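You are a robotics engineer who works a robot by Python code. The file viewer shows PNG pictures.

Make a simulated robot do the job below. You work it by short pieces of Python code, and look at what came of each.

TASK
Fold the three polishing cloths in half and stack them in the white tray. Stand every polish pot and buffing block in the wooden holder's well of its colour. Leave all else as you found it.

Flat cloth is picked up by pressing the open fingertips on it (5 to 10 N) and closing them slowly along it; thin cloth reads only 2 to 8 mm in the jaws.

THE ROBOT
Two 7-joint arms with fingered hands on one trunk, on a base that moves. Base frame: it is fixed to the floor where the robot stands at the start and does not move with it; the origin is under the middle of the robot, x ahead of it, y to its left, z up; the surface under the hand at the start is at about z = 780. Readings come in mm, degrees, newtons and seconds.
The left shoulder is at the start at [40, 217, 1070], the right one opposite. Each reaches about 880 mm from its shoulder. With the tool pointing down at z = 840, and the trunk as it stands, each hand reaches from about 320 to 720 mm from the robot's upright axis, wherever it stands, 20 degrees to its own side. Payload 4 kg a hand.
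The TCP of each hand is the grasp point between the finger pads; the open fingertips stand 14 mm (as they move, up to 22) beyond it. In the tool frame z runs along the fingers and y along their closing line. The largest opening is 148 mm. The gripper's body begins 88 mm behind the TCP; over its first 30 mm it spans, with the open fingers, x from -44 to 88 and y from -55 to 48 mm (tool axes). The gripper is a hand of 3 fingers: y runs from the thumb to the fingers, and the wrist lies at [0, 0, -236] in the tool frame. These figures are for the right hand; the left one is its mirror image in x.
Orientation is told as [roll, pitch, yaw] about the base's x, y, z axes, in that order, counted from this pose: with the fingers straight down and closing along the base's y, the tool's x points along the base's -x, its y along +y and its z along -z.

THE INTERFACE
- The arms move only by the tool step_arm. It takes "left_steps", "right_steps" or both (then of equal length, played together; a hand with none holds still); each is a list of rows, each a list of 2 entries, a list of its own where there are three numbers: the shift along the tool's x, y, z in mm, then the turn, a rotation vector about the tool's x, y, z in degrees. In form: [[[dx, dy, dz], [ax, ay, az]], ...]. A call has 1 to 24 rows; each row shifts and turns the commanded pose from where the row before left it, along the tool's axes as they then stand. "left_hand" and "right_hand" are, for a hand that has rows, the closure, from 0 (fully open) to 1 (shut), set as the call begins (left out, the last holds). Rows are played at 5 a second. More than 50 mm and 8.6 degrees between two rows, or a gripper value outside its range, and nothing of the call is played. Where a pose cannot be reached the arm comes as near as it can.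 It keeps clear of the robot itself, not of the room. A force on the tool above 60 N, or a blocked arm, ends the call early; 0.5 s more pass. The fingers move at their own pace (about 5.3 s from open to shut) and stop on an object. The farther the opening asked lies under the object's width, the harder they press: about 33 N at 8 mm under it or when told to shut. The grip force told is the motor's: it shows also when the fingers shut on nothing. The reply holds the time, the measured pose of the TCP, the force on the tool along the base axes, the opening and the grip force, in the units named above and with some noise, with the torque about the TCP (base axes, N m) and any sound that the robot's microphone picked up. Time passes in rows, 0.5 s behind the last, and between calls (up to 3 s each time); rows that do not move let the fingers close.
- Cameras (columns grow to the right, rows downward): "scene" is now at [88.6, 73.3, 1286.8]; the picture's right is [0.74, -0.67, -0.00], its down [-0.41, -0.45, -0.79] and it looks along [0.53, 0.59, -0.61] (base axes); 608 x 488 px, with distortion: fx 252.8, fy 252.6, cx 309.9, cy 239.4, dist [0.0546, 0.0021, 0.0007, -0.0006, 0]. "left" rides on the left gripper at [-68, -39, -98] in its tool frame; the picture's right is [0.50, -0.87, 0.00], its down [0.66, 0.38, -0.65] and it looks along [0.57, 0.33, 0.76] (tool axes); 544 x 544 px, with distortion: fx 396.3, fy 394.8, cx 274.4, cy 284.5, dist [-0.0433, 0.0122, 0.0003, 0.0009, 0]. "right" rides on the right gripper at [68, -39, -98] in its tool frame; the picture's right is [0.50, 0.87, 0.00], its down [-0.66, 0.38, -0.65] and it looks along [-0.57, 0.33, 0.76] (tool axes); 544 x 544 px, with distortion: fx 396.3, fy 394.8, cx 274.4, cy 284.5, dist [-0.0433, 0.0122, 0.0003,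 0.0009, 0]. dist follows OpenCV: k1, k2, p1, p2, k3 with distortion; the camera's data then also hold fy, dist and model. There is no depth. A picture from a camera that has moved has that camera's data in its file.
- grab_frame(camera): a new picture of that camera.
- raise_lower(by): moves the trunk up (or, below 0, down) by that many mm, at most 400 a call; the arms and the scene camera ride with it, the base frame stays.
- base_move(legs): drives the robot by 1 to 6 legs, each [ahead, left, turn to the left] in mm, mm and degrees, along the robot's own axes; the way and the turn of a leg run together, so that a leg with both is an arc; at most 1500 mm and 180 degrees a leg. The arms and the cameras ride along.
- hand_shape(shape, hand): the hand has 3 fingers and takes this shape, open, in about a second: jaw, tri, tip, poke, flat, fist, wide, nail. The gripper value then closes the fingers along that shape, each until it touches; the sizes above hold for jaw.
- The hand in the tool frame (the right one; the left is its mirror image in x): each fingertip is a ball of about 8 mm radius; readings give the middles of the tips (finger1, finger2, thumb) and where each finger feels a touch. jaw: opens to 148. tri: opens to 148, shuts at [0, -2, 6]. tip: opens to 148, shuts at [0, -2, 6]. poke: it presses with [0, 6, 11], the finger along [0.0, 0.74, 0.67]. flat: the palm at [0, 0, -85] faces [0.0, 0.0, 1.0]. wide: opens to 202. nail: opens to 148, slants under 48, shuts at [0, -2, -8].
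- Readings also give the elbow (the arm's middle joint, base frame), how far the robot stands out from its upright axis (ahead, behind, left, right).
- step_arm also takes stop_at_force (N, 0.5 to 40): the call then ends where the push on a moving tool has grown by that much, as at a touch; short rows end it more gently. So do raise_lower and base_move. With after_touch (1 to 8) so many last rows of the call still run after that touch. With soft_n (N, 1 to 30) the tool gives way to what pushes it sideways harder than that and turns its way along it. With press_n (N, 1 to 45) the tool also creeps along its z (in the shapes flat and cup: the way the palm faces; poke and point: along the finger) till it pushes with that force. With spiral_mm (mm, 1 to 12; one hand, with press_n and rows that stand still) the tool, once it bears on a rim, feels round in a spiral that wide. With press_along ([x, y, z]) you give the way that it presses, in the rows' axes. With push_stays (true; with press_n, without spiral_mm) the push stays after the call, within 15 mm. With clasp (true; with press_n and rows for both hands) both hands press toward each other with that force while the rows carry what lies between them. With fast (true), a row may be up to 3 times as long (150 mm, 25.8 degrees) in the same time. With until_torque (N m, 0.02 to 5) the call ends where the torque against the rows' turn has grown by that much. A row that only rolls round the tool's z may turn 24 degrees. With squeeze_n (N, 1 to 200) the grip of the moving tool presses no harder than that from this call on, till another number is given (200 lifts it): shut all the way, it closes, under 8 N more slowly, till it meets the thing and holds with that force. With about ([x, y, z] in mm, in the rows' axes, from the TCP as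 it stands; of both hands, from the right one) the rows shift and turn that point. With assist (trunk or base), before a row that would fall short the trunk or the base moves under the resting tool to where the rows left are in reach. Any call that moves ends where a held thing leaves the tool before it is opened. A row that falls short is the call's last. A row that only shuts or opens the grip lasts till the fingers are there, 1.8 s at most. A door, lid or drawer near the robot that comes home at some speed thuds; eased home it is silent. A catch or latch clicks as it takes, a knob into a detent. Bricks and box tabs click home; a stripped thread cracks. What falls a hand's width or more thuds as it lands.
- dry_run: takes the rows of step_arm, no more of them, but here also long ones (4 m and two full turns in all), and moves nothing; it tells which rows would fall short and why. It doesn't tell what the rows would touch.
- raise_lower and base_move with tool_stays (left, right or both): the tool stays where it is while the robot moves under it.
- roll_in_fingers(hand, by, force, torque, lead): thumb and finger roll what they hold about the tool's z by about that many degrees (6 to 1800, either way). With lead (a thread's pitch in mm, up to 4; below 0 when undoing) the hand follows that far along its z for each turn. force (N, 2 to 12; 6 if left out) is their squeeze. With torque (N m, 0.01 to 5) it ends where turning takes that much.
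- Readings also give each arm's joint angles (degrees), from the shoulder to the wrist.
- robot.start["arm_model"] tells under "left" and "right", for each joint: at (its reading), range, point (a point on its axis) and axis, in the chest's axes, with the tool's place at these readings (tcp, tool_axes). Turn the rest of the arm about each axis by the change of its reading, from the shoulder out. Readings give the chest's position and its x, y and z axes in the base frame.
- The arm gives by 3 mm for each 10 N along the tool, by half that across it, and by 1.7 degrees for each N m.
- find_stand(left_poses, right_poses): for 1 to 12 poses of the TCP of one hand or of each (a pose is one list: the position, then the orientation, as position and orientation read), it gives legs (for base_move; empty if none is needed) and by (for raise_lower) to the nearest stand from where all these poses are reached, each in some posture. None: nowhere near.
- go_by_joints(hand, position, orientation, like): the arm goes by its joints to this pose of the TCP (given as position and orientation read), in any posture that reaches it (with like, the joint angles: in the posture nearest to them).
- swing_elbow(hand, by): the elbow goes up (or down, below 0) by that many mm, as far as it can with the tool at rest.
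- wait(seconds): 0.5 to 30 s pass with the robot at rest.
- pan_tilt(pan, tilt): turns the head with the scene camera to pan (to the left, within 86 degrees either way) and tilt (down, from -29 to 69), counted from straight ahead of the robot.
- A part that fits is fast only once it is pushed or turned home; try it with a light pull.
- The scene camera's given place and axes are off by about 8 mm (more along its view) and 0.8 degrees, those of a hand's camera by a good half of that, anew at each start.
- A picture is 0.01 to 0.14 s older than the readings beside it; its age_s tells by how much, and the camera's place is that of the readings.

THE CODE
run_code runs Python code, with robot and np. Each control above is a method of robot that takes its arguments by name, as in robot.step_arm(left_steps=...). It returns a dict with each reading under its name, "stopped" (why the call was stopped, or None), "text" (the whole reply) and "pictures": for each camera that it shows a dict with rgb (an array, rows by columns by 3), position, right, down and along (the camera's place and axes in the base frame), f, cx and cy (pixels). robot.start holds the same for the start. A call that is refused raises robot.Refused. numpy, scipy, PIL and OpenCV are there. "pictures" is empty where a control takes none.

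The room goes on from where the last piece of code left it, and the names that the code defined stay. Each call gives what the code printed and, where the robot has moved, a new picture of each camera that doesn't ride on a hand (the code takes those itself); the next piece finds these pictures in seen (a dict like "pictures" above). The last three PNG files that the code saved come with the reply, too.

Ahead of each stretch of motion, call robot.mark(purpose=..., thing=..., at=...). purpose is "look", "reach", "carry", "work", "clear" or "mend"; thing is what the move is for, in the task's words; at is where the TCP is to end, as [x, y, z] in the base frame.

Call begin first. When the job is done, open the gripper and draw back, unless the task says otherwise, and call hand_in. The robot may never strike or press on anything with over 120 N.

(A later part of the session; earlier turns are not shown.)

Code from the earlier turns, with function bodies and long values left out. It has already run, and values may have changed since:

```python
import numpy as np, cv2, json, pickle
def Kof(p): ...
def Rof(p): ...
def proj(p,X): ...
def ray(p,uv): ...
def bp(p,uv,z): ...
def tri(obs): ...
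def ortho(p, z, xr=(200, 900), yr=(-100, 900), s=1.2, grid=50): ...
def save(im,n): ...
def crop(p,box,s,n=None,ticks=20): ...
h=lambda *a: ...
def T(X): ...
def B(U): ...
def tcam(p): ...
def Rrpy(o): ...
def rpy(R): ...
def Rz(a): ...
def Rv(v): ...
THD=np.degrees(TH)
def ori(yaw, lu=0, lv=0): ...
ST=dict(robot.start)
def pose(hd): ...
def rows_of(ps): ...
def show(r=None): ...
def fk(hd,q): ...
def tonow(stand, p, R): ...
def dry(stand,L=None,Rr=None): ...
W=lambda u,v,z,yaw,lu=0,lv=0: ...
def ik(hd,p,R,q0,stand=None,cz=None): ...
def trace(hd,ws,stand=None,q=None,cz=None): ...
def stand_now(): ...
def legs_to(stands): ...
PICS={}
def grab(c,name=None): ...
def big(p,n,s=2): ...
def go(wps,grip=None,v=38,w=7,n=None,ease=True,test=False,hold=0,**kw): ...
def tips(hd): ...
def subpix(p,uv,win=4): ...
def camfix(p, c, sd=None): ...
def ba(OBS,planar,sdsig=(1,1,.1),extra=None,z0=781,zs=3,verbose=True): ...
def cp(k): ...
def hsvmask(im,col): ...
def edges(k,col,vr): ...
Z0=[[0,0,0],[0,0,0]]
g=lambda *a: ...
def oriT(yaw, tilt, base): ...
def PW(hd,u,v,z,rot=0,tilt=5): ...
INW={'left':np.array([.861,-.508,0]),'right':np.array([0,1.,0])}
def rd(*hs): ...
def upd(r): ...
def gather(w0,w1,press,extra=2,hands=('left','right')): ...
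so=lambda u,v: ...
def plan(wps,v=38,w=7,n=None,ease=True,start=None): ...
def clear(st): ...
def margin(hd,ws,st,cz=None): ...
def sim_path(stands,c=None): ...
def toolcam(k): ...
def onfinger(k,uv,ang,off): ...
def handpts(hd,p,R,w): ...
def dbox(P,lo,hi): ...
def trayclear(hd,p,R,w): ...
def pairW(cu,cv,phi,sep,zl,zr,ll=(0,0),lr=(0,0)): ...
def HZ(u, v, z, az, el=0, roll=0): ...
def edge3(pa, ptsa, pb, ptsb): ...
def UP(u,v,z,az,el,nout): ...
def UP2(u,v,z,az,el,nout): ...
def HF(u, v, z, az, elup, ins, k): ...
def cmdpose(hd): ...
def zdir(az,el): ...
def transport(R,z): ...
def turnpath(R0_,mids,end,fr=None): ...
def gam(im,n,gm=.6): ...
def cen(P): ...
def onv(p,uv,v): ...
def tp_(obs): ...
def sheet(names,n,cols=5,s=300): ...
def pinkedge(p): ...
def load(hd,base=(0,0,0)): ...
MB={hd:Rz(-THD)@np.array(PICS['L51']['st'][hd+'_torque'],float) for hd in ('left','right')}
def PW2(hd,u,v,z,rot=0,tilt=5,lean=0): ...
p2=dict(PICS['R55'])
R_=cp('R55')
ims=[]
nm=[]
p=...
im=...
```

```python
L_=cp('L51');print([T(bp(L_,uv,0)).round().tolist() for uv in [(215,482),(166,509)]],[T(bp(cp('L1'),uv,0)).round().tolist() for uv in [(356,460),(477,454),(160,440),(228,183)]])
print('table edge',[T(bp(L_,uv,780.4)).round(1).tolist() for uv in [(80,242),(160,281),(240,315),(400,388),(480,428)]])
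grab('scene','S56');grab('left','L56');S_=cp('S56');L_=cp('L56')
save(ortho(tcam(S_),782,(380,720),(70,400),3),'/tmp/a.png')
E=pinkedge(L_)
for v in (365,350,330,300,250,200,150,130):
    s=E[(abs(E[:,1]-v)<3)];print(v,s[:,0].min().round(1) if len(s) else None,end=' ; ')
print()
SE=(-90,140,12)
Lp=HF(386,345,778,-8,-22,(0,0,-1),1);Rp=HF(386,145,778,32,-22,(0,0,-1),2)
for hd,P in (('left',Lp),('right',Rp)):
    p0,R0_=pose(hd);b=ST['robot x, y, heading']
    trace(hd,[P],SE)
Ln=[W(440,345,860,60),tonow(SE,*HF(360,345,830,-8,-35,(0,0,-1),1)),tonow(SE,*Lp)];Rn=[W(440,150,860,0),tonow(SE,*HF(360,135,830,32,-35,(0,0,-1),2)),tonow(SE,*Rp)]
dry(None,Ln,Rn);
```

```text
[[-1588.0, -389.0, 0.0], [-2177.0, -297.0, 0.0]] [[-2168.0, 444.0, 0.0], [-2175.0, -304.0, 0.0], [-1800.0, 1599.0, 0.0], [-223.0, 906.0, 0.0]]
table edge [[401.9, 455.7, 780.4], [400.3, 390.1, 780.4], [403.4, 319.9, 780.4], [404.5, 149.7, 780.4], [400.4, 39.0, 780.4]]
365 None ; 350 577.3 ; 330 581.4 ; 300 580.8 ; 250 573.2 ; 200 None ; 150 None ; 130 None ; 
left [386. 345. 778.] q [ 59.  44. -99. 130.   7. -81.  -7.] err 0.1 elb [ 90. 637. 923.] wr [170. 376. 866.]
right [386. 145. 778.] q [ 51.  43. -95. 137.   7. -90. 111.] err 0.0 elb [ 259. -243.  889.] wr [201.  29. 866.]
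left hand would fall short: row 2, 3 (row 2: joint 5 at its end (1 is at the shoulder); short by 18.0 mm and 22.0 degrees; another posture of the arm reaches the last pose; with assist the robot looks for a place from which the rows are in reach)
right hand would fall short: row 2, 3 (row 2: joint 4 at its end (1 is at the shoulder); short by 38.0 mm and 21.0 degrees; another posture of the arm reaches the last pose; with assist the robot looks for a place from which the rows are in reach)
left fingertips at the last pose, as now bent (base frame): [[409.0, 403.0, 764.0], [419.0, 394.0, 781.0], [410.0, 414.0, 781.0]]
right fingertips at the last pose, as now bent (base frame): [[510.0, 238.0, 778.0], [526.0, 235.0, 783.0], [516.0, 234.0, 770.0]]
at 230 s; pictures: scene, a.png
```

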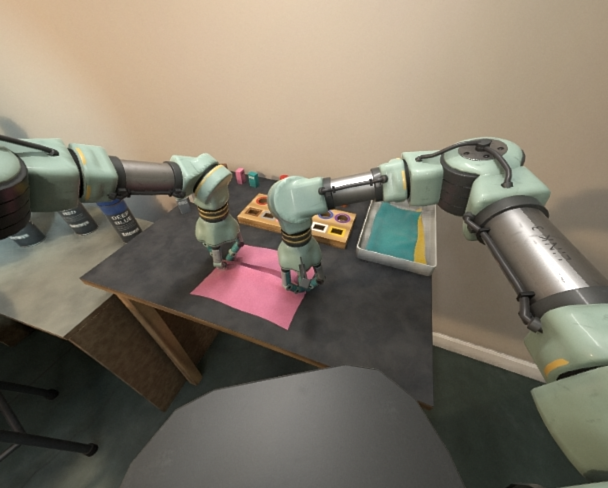

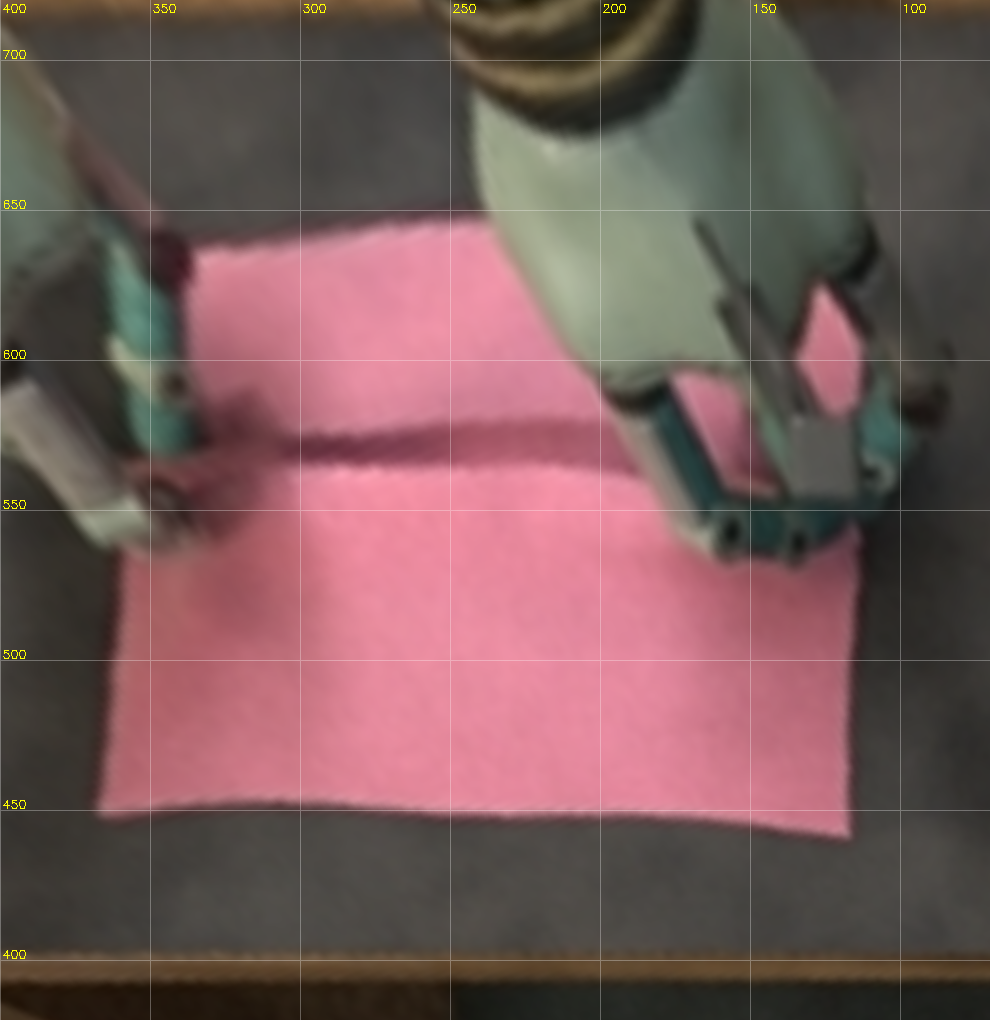

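```python
def seqtest(SE,azl,azr,pit,kl=1,kr=2,yl=120,yr=0,verbose=False):
    STY=(322,-428,50)
    Ln=[W(416,335,797,60),W(416,335,850,60)];Rn=[W(416,150,797,0),W(416,150,850,0)]
    Lp=HF(386,346,778,azl,-pit,(0,0,-1),kl);Rp=HF(386,138,778,azr,-pit,(0,0,-1),kr)
    back=lambda P,d:(P[0]-d*P[1][:,2],P[1])
    Ln+=[tonow(SE,*back(Lp,50)),tonow(SE,*Lp),tonow(SE,*HF(410,346,930,azl,-45,(0,0,-1),kl)),tonow(SE,*HF(390,346,1080,azl,-58,(0,0,-1),kl))]
    Rn+=[tonow(SE,*back(Rp,50)),tonow(SE,*Rp),tonow(SE,*HF(410,138,930,azr,-45,(0,0,-1),kr)),tonow(SE,*HF(390,138,1080,azr,-58,(0,0,-1),kr))]
    Ln+=[tonow(STY,*W(729,-135,1085,yl,-8,-8)),tonow(STY,*W(729,-20,945,yl,-6,-8)),tonow(STY,*W(729,-110,822,yl,0,-18))]
    Rn+=[tonow(STY,*W(937,-135,1085,yr,-15,-12)),tonow(STY,*W(937,-20,945,yr,-15,-13)),tonow(STY,*W(937,-110,822,yr,-15,-20))]
    out=[]
    for hd,w in (('left',Ln),('right',Rn)):
        other='right' if hd=='left' else 'left'
    r=robot.dry_run(left_steps=rows_of([pose('left')]+Ln),right_steps=rows_of([pose('right')]+Rn))
    print(SE,azl,azr,pit,kl,kr,[l[:150] for l in r['text'].split('\n') if 'fingertips' not in l])
    if verbose: trace('left',Ln);trace('right',Rn)
for SE in [(-150,130,12),(-230,120,12),(-200,40,20)]:
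    for azl,azr,pit in [(-5,15,25),(0,10,32)]:
        try: seqtest(SE,azl,azr,pit)
        except Exception as e: print(e)
```

```text
(-150, 130, 12) -5 15 25 1 2 ['left hand would fall short: row 3, 4, 5 (row 3: joint 5 at its end (1 is at the shoulder); short by 31.0 mm and 32.0 degrees; no clear posture reaches']
(-150, 130, 12) 0 10 32 1 2 ['left hand would fall short: row 3, 4, 5 (row 3: joint 5 at its end (1 is at the shoulder); short by 31.0 mm and 32.0 degrees; no clear posture reaches']
(-230, 120, 12) -5 15 25 1 2 ['left hand would fall short: row 3, 4, 5 (row 3: joint 5 at its end (1 is at the shoulder); short by 39.0 mm and 26.0 degrees; no clear posture reaches']
(-230, 120, 12) 0 10 32 1 2 ['left hand would fall short: row 3, 4, 5 (row 3: joint 5 at its end (1 is at the shoulder); short by 38.0 mm and 25.0 degrees; no clear posture reaches']
(-200, 40, 20) -5 15 25 1 2 ['left hand would fall short: row 3, 4, 5 (row 3: joint 5 at its end (1 is at the shoulder); short by 22.0 mm and 13.0 degrees; no clear posture reaches']
(-200, 40, 20) 0 10 32 1 2 ['left hand would fall short: row 3, 4, 5 (row 3: joint 5 at its end (1 is at the shoulder); short by 25.0 mm and 16.0 degrees; no clear posture reaches']
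at 230 s; pictures: scene
```

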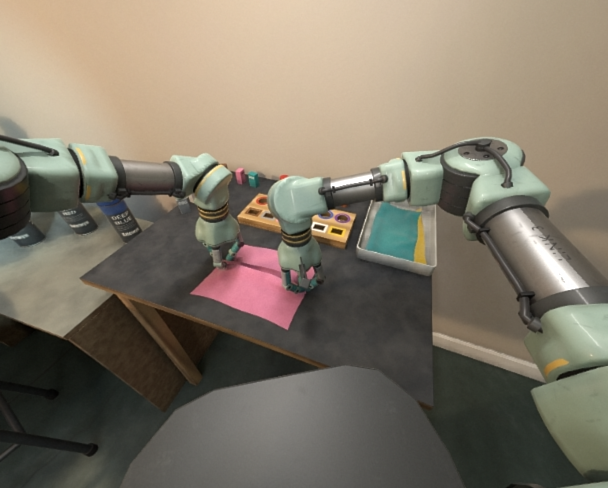

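```python
for SE in [(-200,40,20),(-200,40,10),(-160,20,18),(-220,100,12)]:
    for azl,azr,pit in [(-25,15,27),(-35,15,25),(-15,15,33)]:
        try: seqtest(SE,azl,azr,pit)
        except Exception as e: print(e)
```

```text
(-200, 40, 20) -25 15 27 1 2 ['every row is in reach']
(-200, 40, 20) -35 15 25 1 2 ['every row is in reach']
(-200, 40, 20) -15 15 33 1 2 ['every row is in reach']
(-200, 40, 10) -25 15 27 1 2 ['every row is in reach']
(-200, 40, 10) -35 15 25 1 2 ['every row is in reach']
(-200, 40, 10) -15 15 33 1 2 ['every row is in reach']
(-160, 20, 18) -25 15 27 1 2 ['every row is in reach']
(-160, 20, 18) -35 15 25 1 2 ['every row is in reach']
(-160, 20, 18) -15 15 33 1 2 ['every row is in reach']
(-220, 100, 12) -25 15 27 1 2 ['every row is in reach']
(-220, 100, 12) -35 15 25 1 2 ['every row is in reach']
(-220, 100, 12) -15 15 33 1 2 ['left hand would fall short: row 3, 4 (row 3: joint 5 at its end (1 is at the shoulder); short by 4.0 mm and 3.0 degrees; no clear posture reaches the ']
at 230 s; pictures: scene
```

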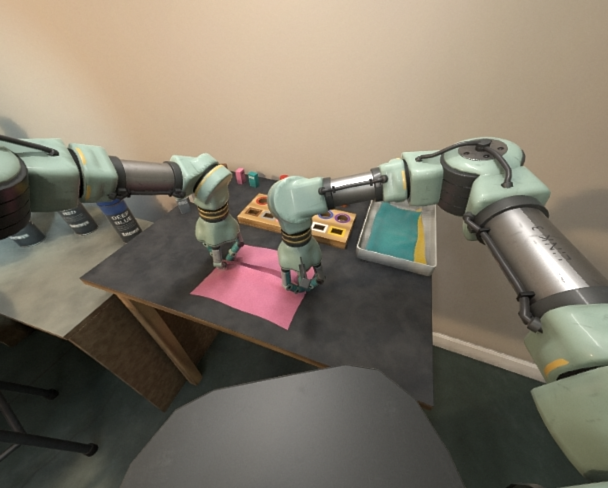

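```python
robot.mark(purpose='mend',thing='pink polishing cloth',at=B([418,338,797]).round().tolist())
wp={'left':[W(556,344,815,52),W(512,339,813,38),W(500,338,798.5,32)],'right':[W(548,124,814,-2),W(506,143,813,-18),W(495,146,798.2,-24)]}
go(wp,grip={'left':1-24/148,'right':1-24/148},v=18,w=6);show();print(tips('left'),tips('right'))
grab('scene','S57');grab('left','L57');grab('right','R57')
save(ortho(tcam(cp('S57')),782,(380,720),(70,400),2.5),'/tmp/a.png');save(np.hstack([PICS[k]['rgb'] for k in ('L57','R57')]),'/tmp/b.png')
```

```text
["left joints allow a turn about the tool's z of: [120.0, -230.0]", "right joints allow a turn about the tool's z of: [130.0, -290.0]"]
left T [500.5 338.  798. ] rpyT [-0.2  0.  32.2] F [0.2, 0.0, 0.7] w 23.8 gf 0.1 q [ 106.   26. -122.   91.  -97.   77.  -51.] elb [ 256.  431. 1145.]
right T [494.7 146.4 799.1] rpyT [ -0.1  -0.1 -23.9] F [0.6, 0.4, 1.0] w 22.4 gf 0.1 q [ 100.   14. -108.  105.  120.  -86.   78.] elb [ 592. -104. 1120.]
base [107.7 -59.2] 29.6 chest z 1068.8 stopped None t 231.8
[[509.5 354.7 792.2]
 [480.9 337.3 792.7]
 [510.7 321.  791.8]] [[483.1 162.4 792.8]
 [514.3 147.9 792.6]
 [487.6 127.8 793.5]]
at 232 s; pictures: scene, a.png, b.png
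```

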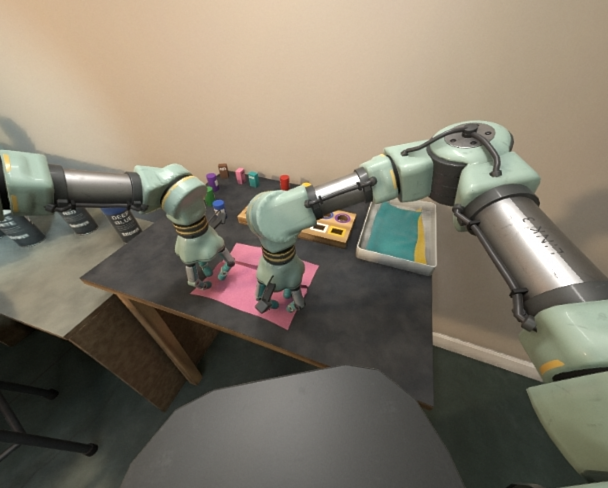

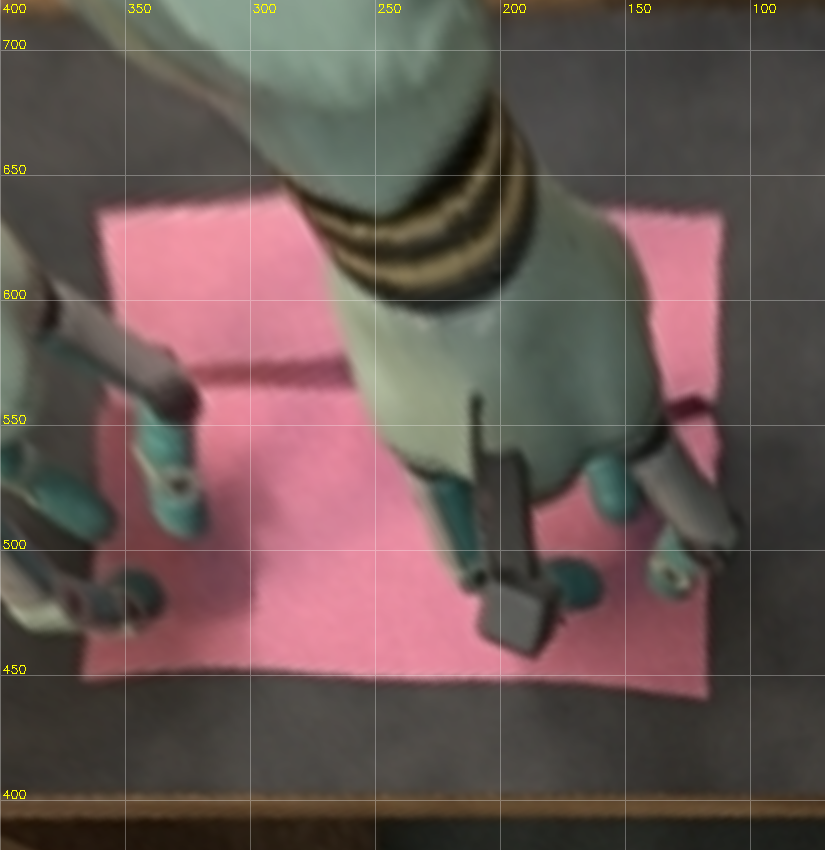

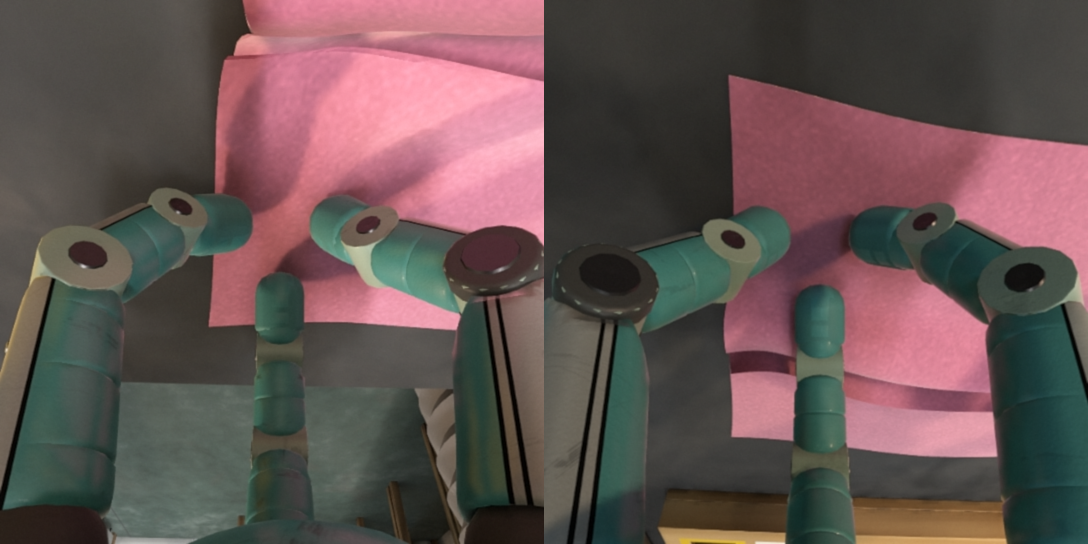

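```python
def rowT(hd,d):
    p,R=pose(hd);return [(R.T@(Rz(THD)@np.array(d,float))).tolist(),[0,0,0]]
robot.mark(purpose='work',thing='pink polishing cloth',at=B([418,338,797]).round().tolist())
r=upd(robot.step_arm(left_steps=[rowT('left',(0,0,-1.5)),Z0,Z0],right_steps=[rowT('right',(0,0,-2.5)),Z0,Z0],press_n=4.5));print(load('left'),load('right'))
wt=np.array([.6,1,1,1,1,1,.7,.4]);wt/=wt.sum()
r=upd(robot.step_arm(left_steps=[rowT('left',(-82*x,0,0)) for x in wt],right_steps=[rowT('right',(-76*x,0,0)) for x in wt],press_n=4.5));show()
grab('scene','S58');grab('left','L58');grab('right','R58')
save(ortho(tcam(cp('S58')),782,(330,700),(70,400),2.5),'/tmp/a.png');save(np.hstack([PICS[k]['rgb'] for k in ('L58','R58')]),'/tmp/b.png')
```

```text
([-0.4, -0.7, 6.4], [0.061, 0.035, 0.01]) ([0.1, 0.2, 3.1], [-0.161, -0.018, 0.03])
left T [419.7 338.1 796.5] rpyT [-0.3 -0.3 32.3] F [2.9, 0.7, 4.1] w 24.4 gf 0.1 q [ 109.   36. -124.  110. -104.   75.  -41.] elb [ 197.  466. 1154.]
right T [420.1 146.2 795.6] rpyT [  0.   -0.3 -23.7] F [2.6, -0.3, 4.2] w 24.1 gf 0.0 q [ 101.    7. -110.  114.  117.  -82.   91.] elb [ 573.  -65. 1131.]
base [107.7 -59.2] 29.6 chest z 1068.8 stopped None t 235.2
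at 236 s; pictures: scene, a.png, b.png
```

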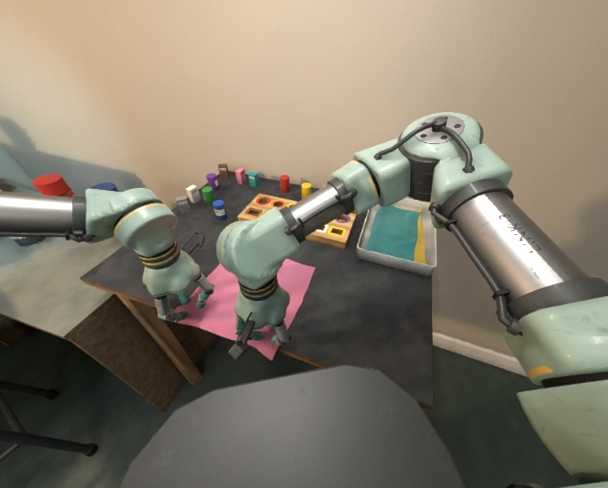

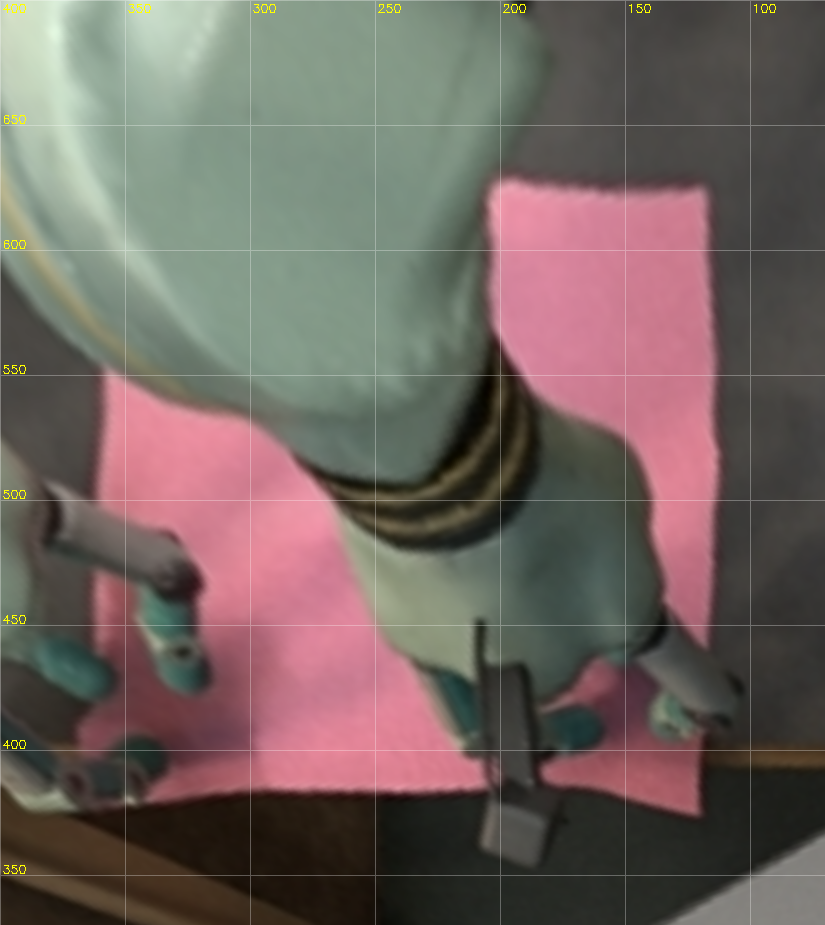

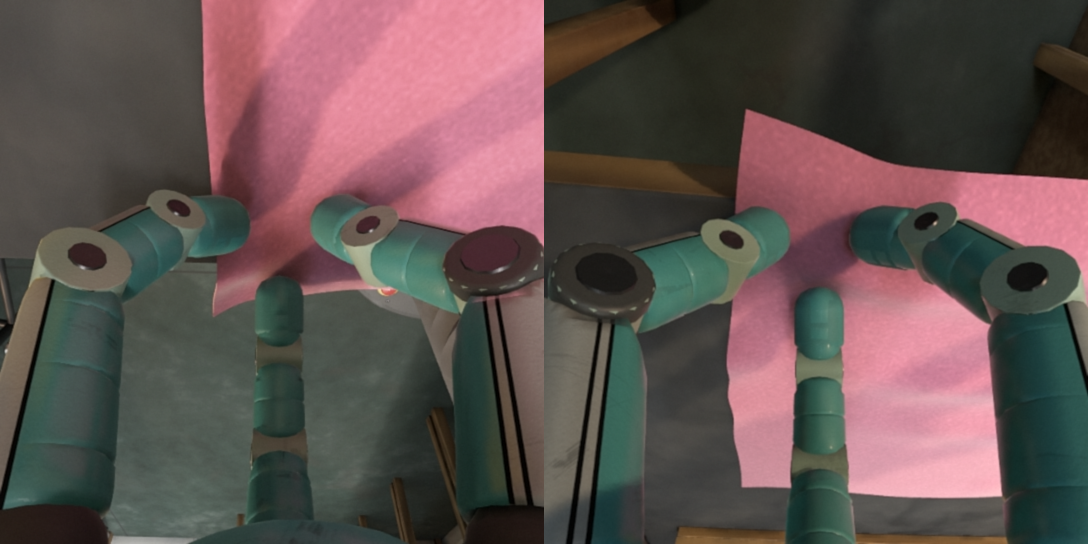

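```python
SE=(-160,20,18)
Lp=HF(386,346,778,-25,-25,(0,0,-1),1);Rp=HF(386,138,778,12,-25,(0,0,-1),2)
back=lambda P,d,dz=0:(P[0]-d*P[1][:,2]+np.array([0,0,dz]),P[1])
up={'left':[W(420,340,835,24)],'right':[W(422,140,835,-36)]}
r=robot.dry_run(left_steps=rows_of([pose('left')]+up['left']+[tonow(SE,*back(Lp,55)),tonow(SE,*Lp)]),right_steps=rows_of([pose('right')]+up['right']+[tonow(SE,*back(Rp,55)),tonow(SE,*Rp)]));print(r['text'].split('\n')[0])
print(sim_path([SE]))
if 'every row' in r['text']:
    robot.mark(purpose='reach',thing='pink polishing cloth',at=Lp[0].round().tolist())
    go(up,v=22,w=6,ease=False)
    r=upd(robot.base_move(legs=legs_to([SE])));show()
    wp={'left':[back(Lp,58)],'right':[back(Rp,58)]}
    r=go(wp,test=True)
    if 'every row' in r['text']:
        go(wp,grip={'left':1-48/148,'right':1-48/148},v=35,w=7.5);show()
    grab('scene','S59');grab('left','L59');grab('right','R59')
    for n in ('S59','L59','R59'): big(PICS[n],f'/tmp/{n}.png')
```

```text
every row is in reach
(array([76, 60]), array([-160.,   20.,   18.]))
["left joints allow a turn about the tool's z of: [110.0, -230.0]", "right joints allow a turn about the tool's z of: [120.0, -320.0]"]
left T [222.6 350.3 832.2] rpyT [-0.   0.3 12.4] F [-0.4, -0.2, -0.2] w 23.2 gf 0.0 q [ 113.   36. -124.  110. -100.   78.  -53.] elb [  22.  516. 1177.]
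right T [184.6 153.  833.2] rpyT [  0.    0.1 -47.8] F [0.2, 0.4, 0.7] w 24.9 gf 0.0 q [ 108.    9. -109.  116.  122.  -80.  101.] elb [ 287.  -88. 1171.]
base [-159.4   21.7] 18.2 chest z 1068.8 stopped None t 239.7
19 rows: ok
["left joints allow a turn about the tool's z of: [280.0, -180.0]", "right joints allow a turn about the tool's z of: [80.0, -360.0]"]
left T [338.5 368.1 802.5] rpyT [-47.   51.9 101.3] F [-0.5, 1.8, 0.3] w 47.6 gf 0.1 q [  58.   58.  -78.  108. -138.   19.   80.] elb [-105.  576.  961.]
right T [334.6 126.7 802.5] rpyT [ 65.    0.1 -78.2] F [5.2, -2.0, 0.8] w 48.2 gf 0.0 q [  70.   17. -105.  126.   66. -153.  172.] elb [ 286. -144.  940.]
base [-159.3   21.7] 18.2 chest z 1069.8 stopped None t 244.7
at 245 s; pictures: scene, S59.png, L59.png, R59.png
```

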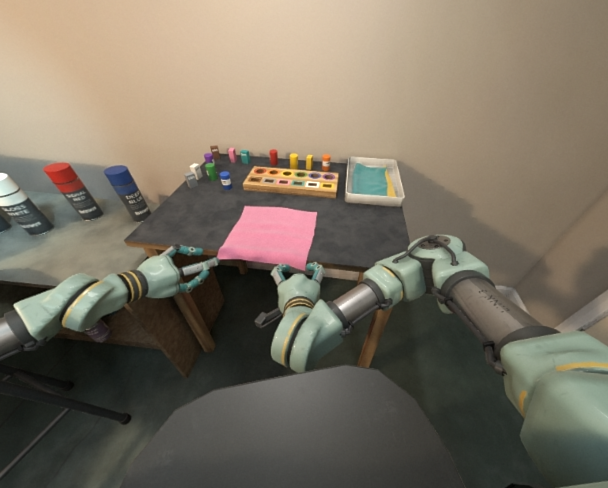

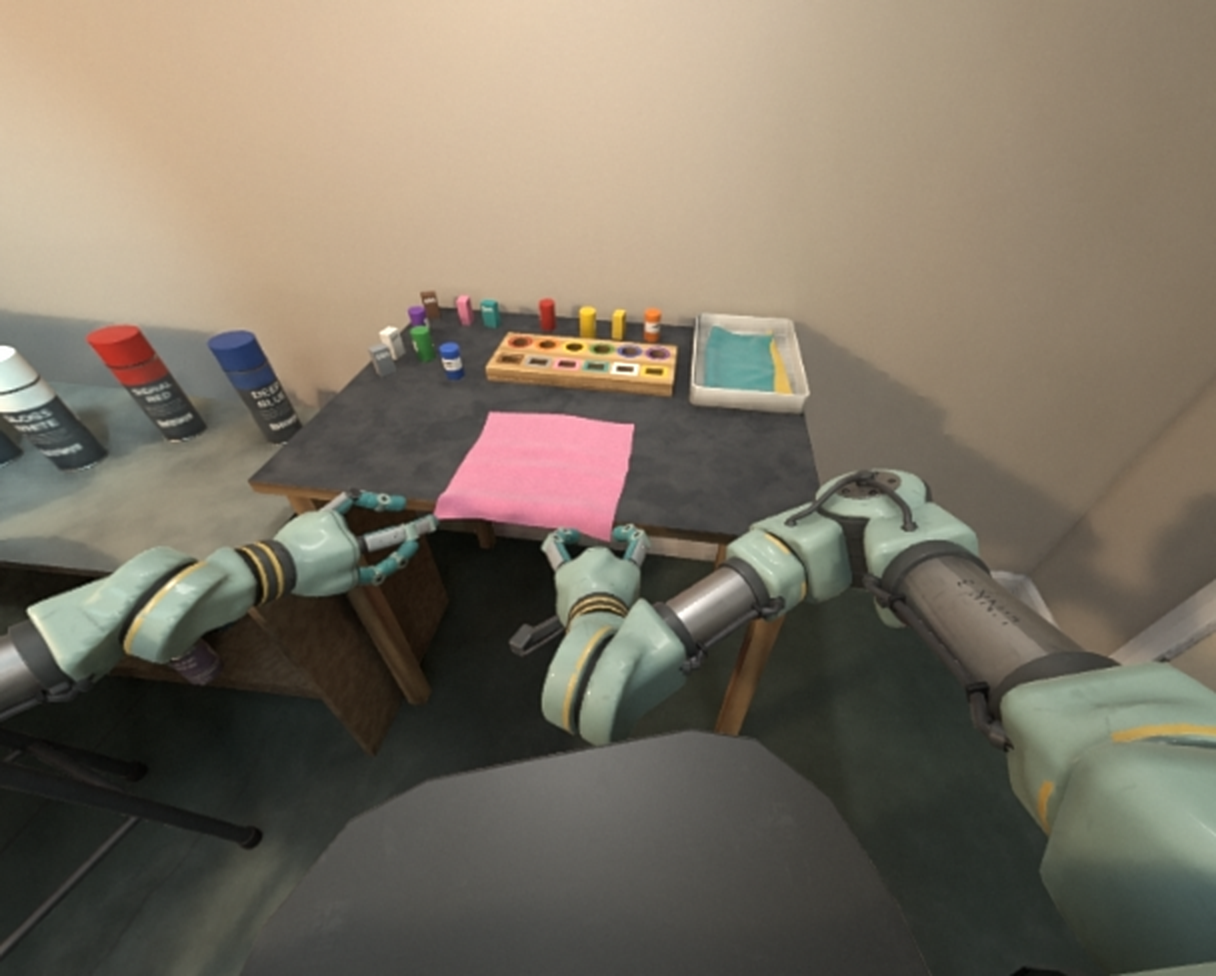

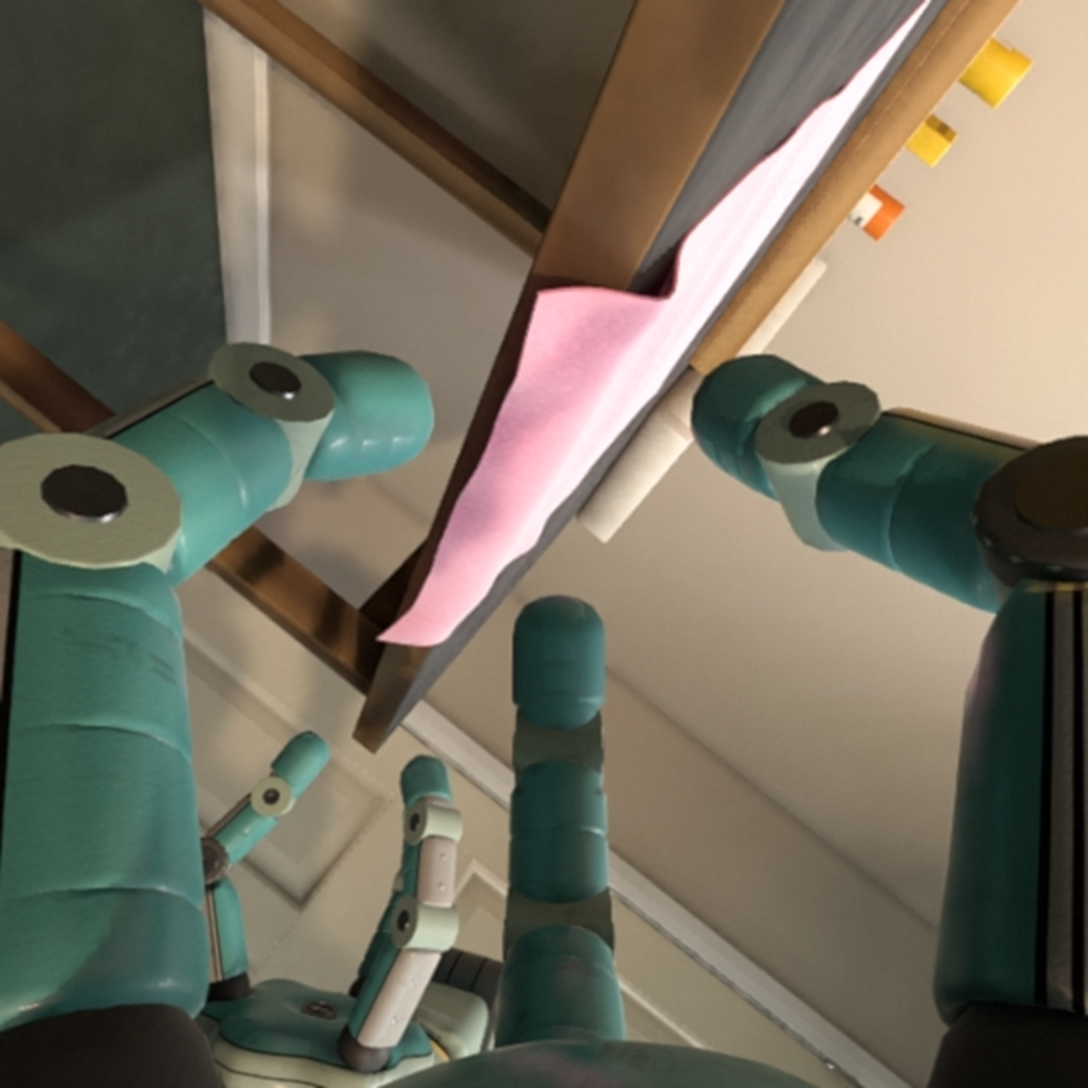

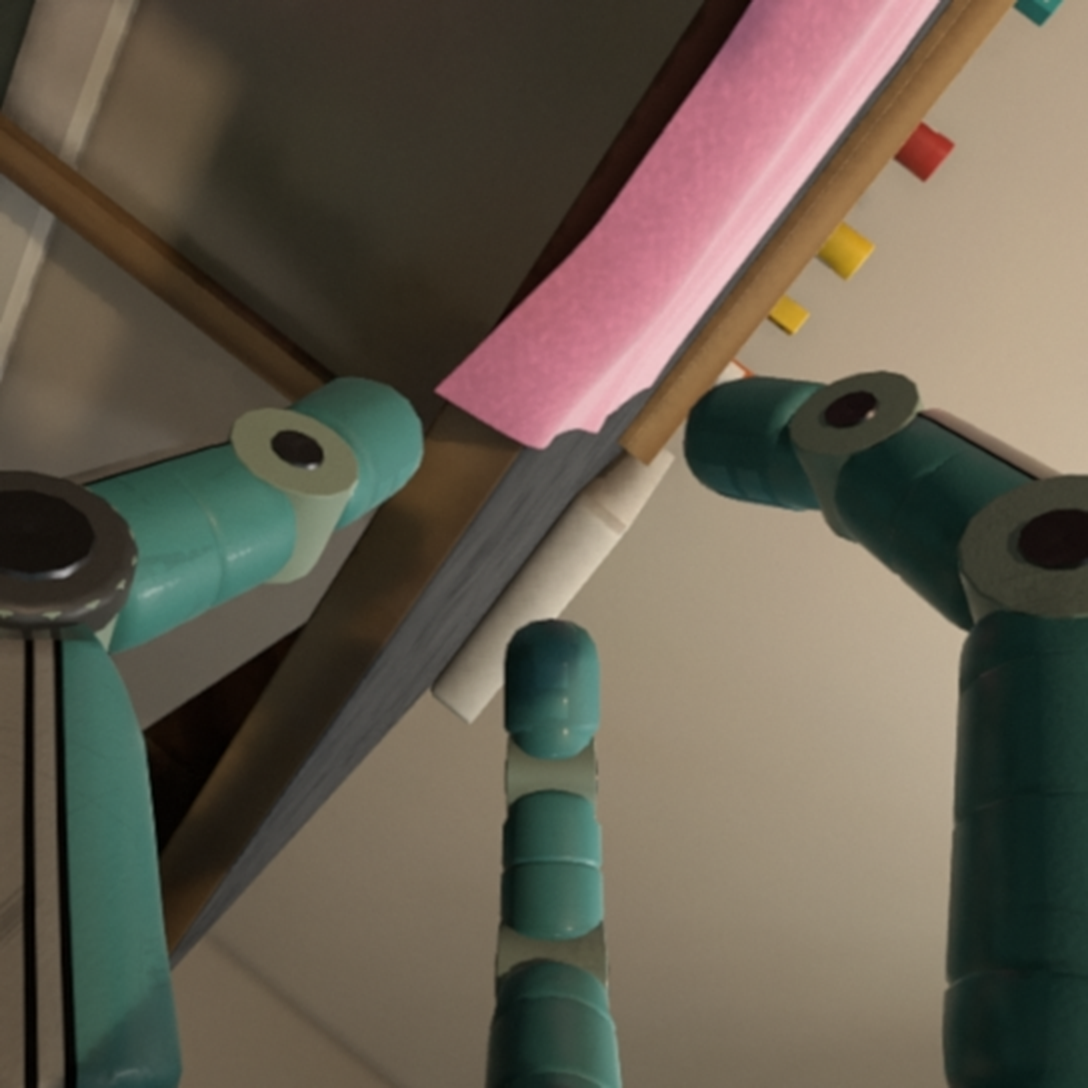

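```python
S_,L_,R_=cp('S59'),cp('L59'),cp('R59')
print('left corner',tp_([(L_,(269,145.5)),(S_,(218.3,259.3))]),tp_([(L_,(269,145.5)),(cp('L58'),(213.5,316))]))
print('right corner',tp_([(R_,(217.5,195.5)),(L_,(188.5,319.3)),(S_,(305.7,269.3))]),tp_([(R_,(217.5,195.5)),(cp('R58'),(202.5,108.5))]))
print('table corner',tp_([(L_,(186.5,376)),(R_,(84,485))]))
print('left side');edge3(L_,[(290,143),(315,145),(333,147),(338,135),(340,122)],cp('L58'),[(213.5,316),(217,280),(217,255),(212,195),(205,100)])
print('right side');edge3(R_,[(235,205),(255,217),(270,223),(277,218)],cp('R58'),[(202.5,108.5),(197,160),(192,195),(190,250)])
print('near edge L');edge3(L_,[(265,165),(255,193),(240,230),(225,255)],cp('L58'),[(213.5,316),(250,303),(305,295),(360,289),(410,287)])
print('near edge R');edge3(R_,[(250,163),(300,113),(330,70)],cp('R58'),[(202.5,108.5),(280,138),(345,163),(430,173),(543,178)])
# face of the table
def onu(p,uv,u):
    o=T(p['position']);d=T(p['position']+ray(p,uv)[0])-o;return (o+d*(u-o[0])/d[0]).round(1)
for uv in [(390,2),(345,85),(322,130),(318,2),(275,110)]: print(uv,onu(L_,uv,402))
for uv in [(260,225),(200,310),(110,440),(215,203),(160,297)]: print(uv,onu(R_,uv,402))
print(tips('left'),tips('right'))
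```

```text
left corner (array([381.9, 360. , 768.5]), [1.7, 1.7]) (array([372.9, 366.2, 774.1]), [3.4, 3.4])
right corner (array([389.2, 118.5, 757.5]), [1.9, 1.5, 0.7]) (array([382.1, 120.1, 757.8]), [1.3, 1.3])
table corner (array([ 400.7, -121.4,  780.2]), [0.4, 0.4])
left side
[390.3 361.4 775. ] [0.0, 0.0]
[400.2 359.9 782.3] [0.0, 0.0]
[407.3 358.9 788.2] [0.0, 0.0]
[415.6 358.9 786. ] [0.0, 0.0]
[422.7 359.5 782.6] [0.0, 0.0]
right side
[401.1 117.1 762.2] [0.0, 0.0]
[403.9 117.7 773.2] [0.0, 0.0]
[410.3 118.2 780.1] [0.0, 0.0]
[423.3 118.2 779.8] [0.8, 0.8]
near edge L
[371.1 363.2 775.3] [0.0, 0.0]
[380.4 335.1 773. ] [0.0, 0.0]
[386.7 294.4 771.5] [0.0, 0.0]
[381.7 276.4 768.9] [3.6, 3.6]
near edge R
[386.5 140.8 761.1] [0.0, 0.0]
[391.7 169.3 766.1] [0.1, 0.1]
[391.7 189.  766.4] [0.1, 0.1]
(390, 2) [402.  418.1 780.8]
(345, 85) [402.  388.3 780.9]
(322, 130) [402.  366.6 781.5]
(318, 2) [402.  405.7 759.9]
(275, 110) [402.  360.  759.6]
(260, 225) [402.  116.7 777.8]
(200, 310) [402.   57.3 777.5]
(110, 440) [402.  -68.1 777.4]
(215, 203) [402.  111.4 753. ]
(160, 297) [402.   47.6 754.7]
[[331.4 371.1 771.4]
 [338.  337.6 814.9]
 [361.3 388.5 814. ]] [[341.  156.1 815.2]
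 [352.3 103.2 814.4]
 [326.9 125.1 771.2]]
at 245 s; pictures: none, as the robot has not moved
```

```python
a=gam(np.hstack([crop(PICS['R58'],(0,90,260,260),3),crop(PICS['L58'],(80,200,340,370),3)]),'/tmp/a.png',.7)
gam(crop(PICS['R59'],(130,110,370,350),4),'/tmp/b.png',.7);gam(crop(PICS['L59'],(220,0,460,240),4),'/tmp/c.png',.8)
```

```text
at 245 s; pictures: a.png, b.png, c.png
```

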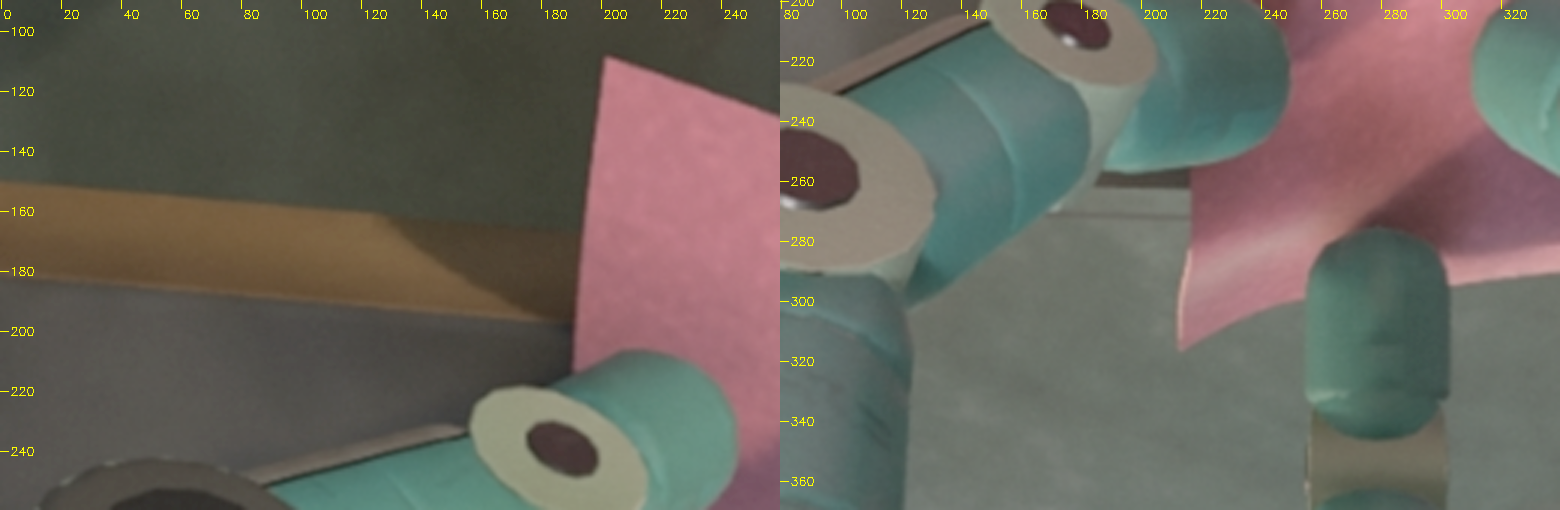

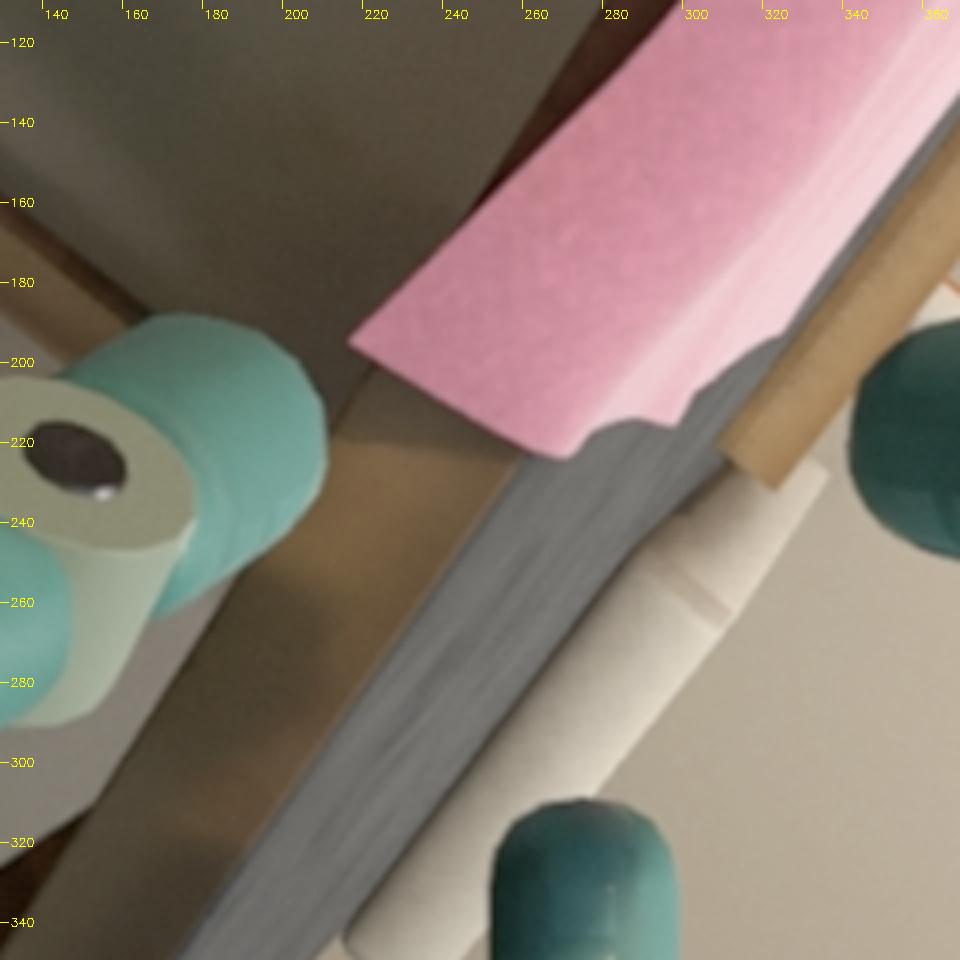

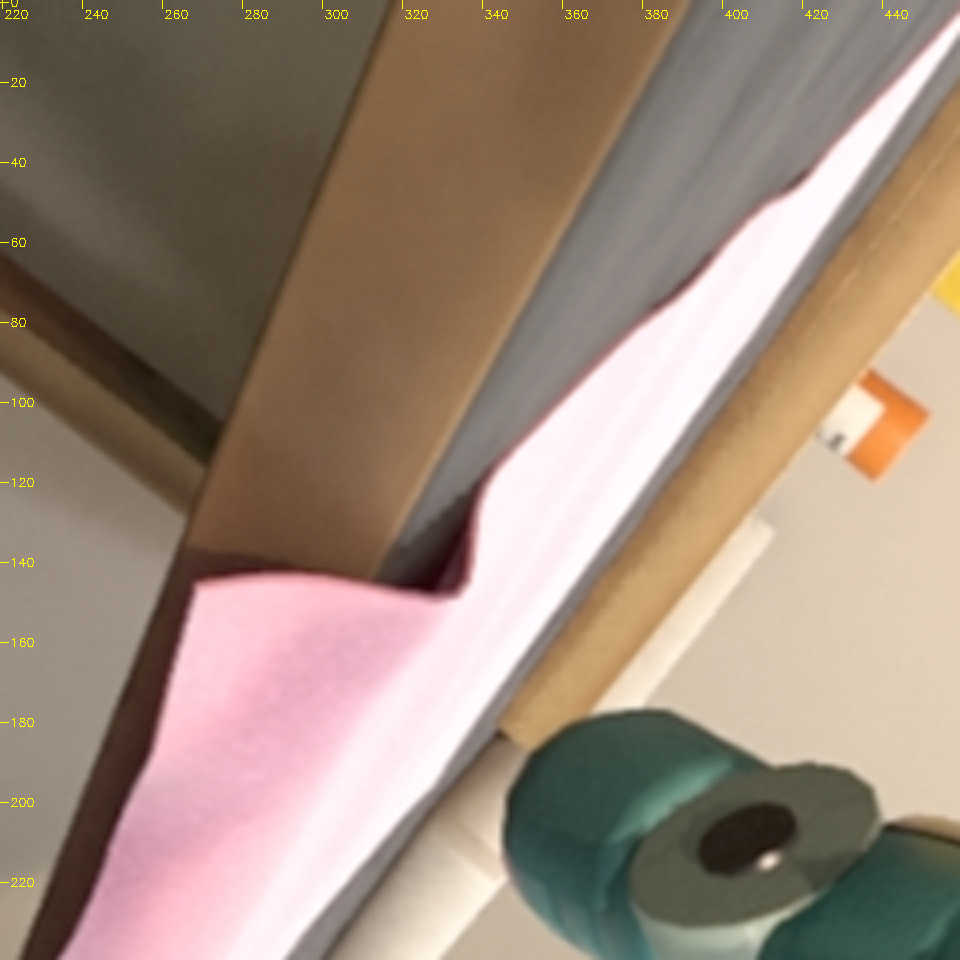

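```python
R8,L8=cp('R58'),cp('L58')
print('R top');edge3(R_,[(258,225),(230,266),(200,311)],R8,[(0,182),(100,190),(188,197),(260,203)])
print('R bottom');edge3(R_,[(222,202),(190,254),(152,312)],R8,[(0,150),(100,159),(192,167),(260,173)])
print('L top');edge3(L_,[(352,70),(330,115),(313,143)],L8,[(0,256),(185,261.5),(216,262.3),(300,265)])
print([T(bp(R8,uv,780.4)).round(1).tolist() for uv in [(0,182),(188,197)]],[T(bp(L8,uv,780.4)).round(1).tolist() for uv in [(185,261.5),(216,262.3)]])
for pit,azr in [(25,12),(15,12),(10,12),(15,25)]:
    Rn=[HF(370,138,772,azr,-pit,(0,0,-1),2),HF(390,138,780,azr,-pit,(0,0,-1),2),HF(410,138,930,azr,-45,(0,0,-1),2)]
    Ln=[HF(370,346,772,-25,-pit,(0,0,-1),1),HF(390,346,780,-25,-pit,(0,0,-1),1),HF(410,346,930,-25,-45,(0,0,-1),1)]
    r=robot.dry_run(left_steps=rows_of([pose('left')]+Ln),right_steps=rows_of([pose('right')]+Rn));print(pit,azr,[l[:170] for l in r['text'].split('\n') if 'fingertips' not in l])
```

```text
R top
[404.4 115.2 776.6] [0.1, 0.1]
[404.6  88.2 776.8] [0.0, 0.0]
[404.5  55.9 777.2] [0.7, 0.7]
R bottom
[403.9 113.3 755.1] [0.1, 0.1]
[404.   79.5 755.6] [0.1, 0.1]
[403.   40.5 754.4] [4.2, 4.2]
L top
[404.2 393.1 780.1] [0.1, 0.1]
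[405.  372.1 780.8] [0.1, 0.1]
[404.5 356.3 780.2] [0.0, 0.0]
[[402.9, 58.9, 780.4], [402.2, 117.4, 780.4]] [[404.6, 371.8, 780.4], [404.7, 360.3, 780.4]]
25 12 ['every row is in reach']
15 12 ['every row is in reach']
10 12 ['every row is in reach']
15 25 ['every row is in reach']
at 245 s; pictures: scene
```

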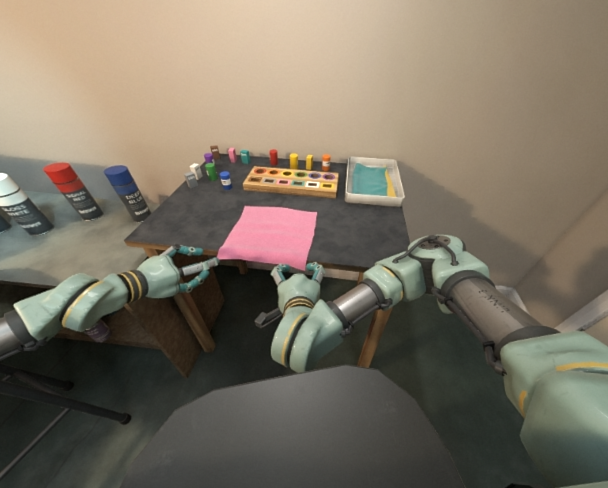

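```python
def LT(u,v,z,az,pit,k,w):
    p,R=HF(u,v,z,az,-pit,(0,0,-1),k);a=np.radians((30,150,270)[k]);r=w/2+8
    return p-R@np.array([r*np.cos(a),r*np.sin(a),6]),R
wp={'left':[LT(362,356,750,-25,17,1,56),LT(393,346,748,-25,15,1,56)],'right':[LT(364,132,743,12,14,2,56),LT(394.5,135,742,12,12,2,56)]}
r=go(wp,v=16,w=4,test=True)
if 'every row' in r['text']:
    robot.mark(purpose='reach',thing='pink polishing cloth',at=wp['left'][-1][0].round().tolist())
    go(wp,grip={'left':1-56/148,'right':1-56/148},v=15,w=4);show();print(tips('left'),tips('right'))
    grab('left','L60');grab('right','R60')
    for n in ('L60','R60'): gam(crop(PICS[n],(100,60,460,400),3),f'/tmp/{n}.png',.8)
```

```text
6 rows: ok
["left joints allow a turn about the tool's z of: [280.0, -180.0]", "right joints allow a turn about the tool's z of: [90.0, -360.0]"]
left T [396.1 344.5 784.4] rpyT [-61.7  56.7  89. ] F [-0.2, 1.6, 0.8] w 54.9 gf 0.1 q [  51.   47.  -72.   95. -142.    7.   82.] elb [-66. 542. 908.]
right T [395.  135.  778.6] rpyT [ 78.1  -0.2 -77.9] F [5.9, -2.3, 0.5] w 55.7 gf 0.0 q [  68.   18. -112.  112.   34. -132.  159.] elb [ 281. -152.  924.]
base [-159.3   21.7] 18.2 chest z 1068.8 stopped None t 246.6
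[[392.7 346.  747.5]
 [391.7 311.8 800.6]
 [419.6 368.3 800.6]] [[398.  167.3 794.6]
 [411.2 106.6 795.4]
 [393.6 134.6 742.6]]
at 247 s; pictures: scene, L60.png, R60.png
```

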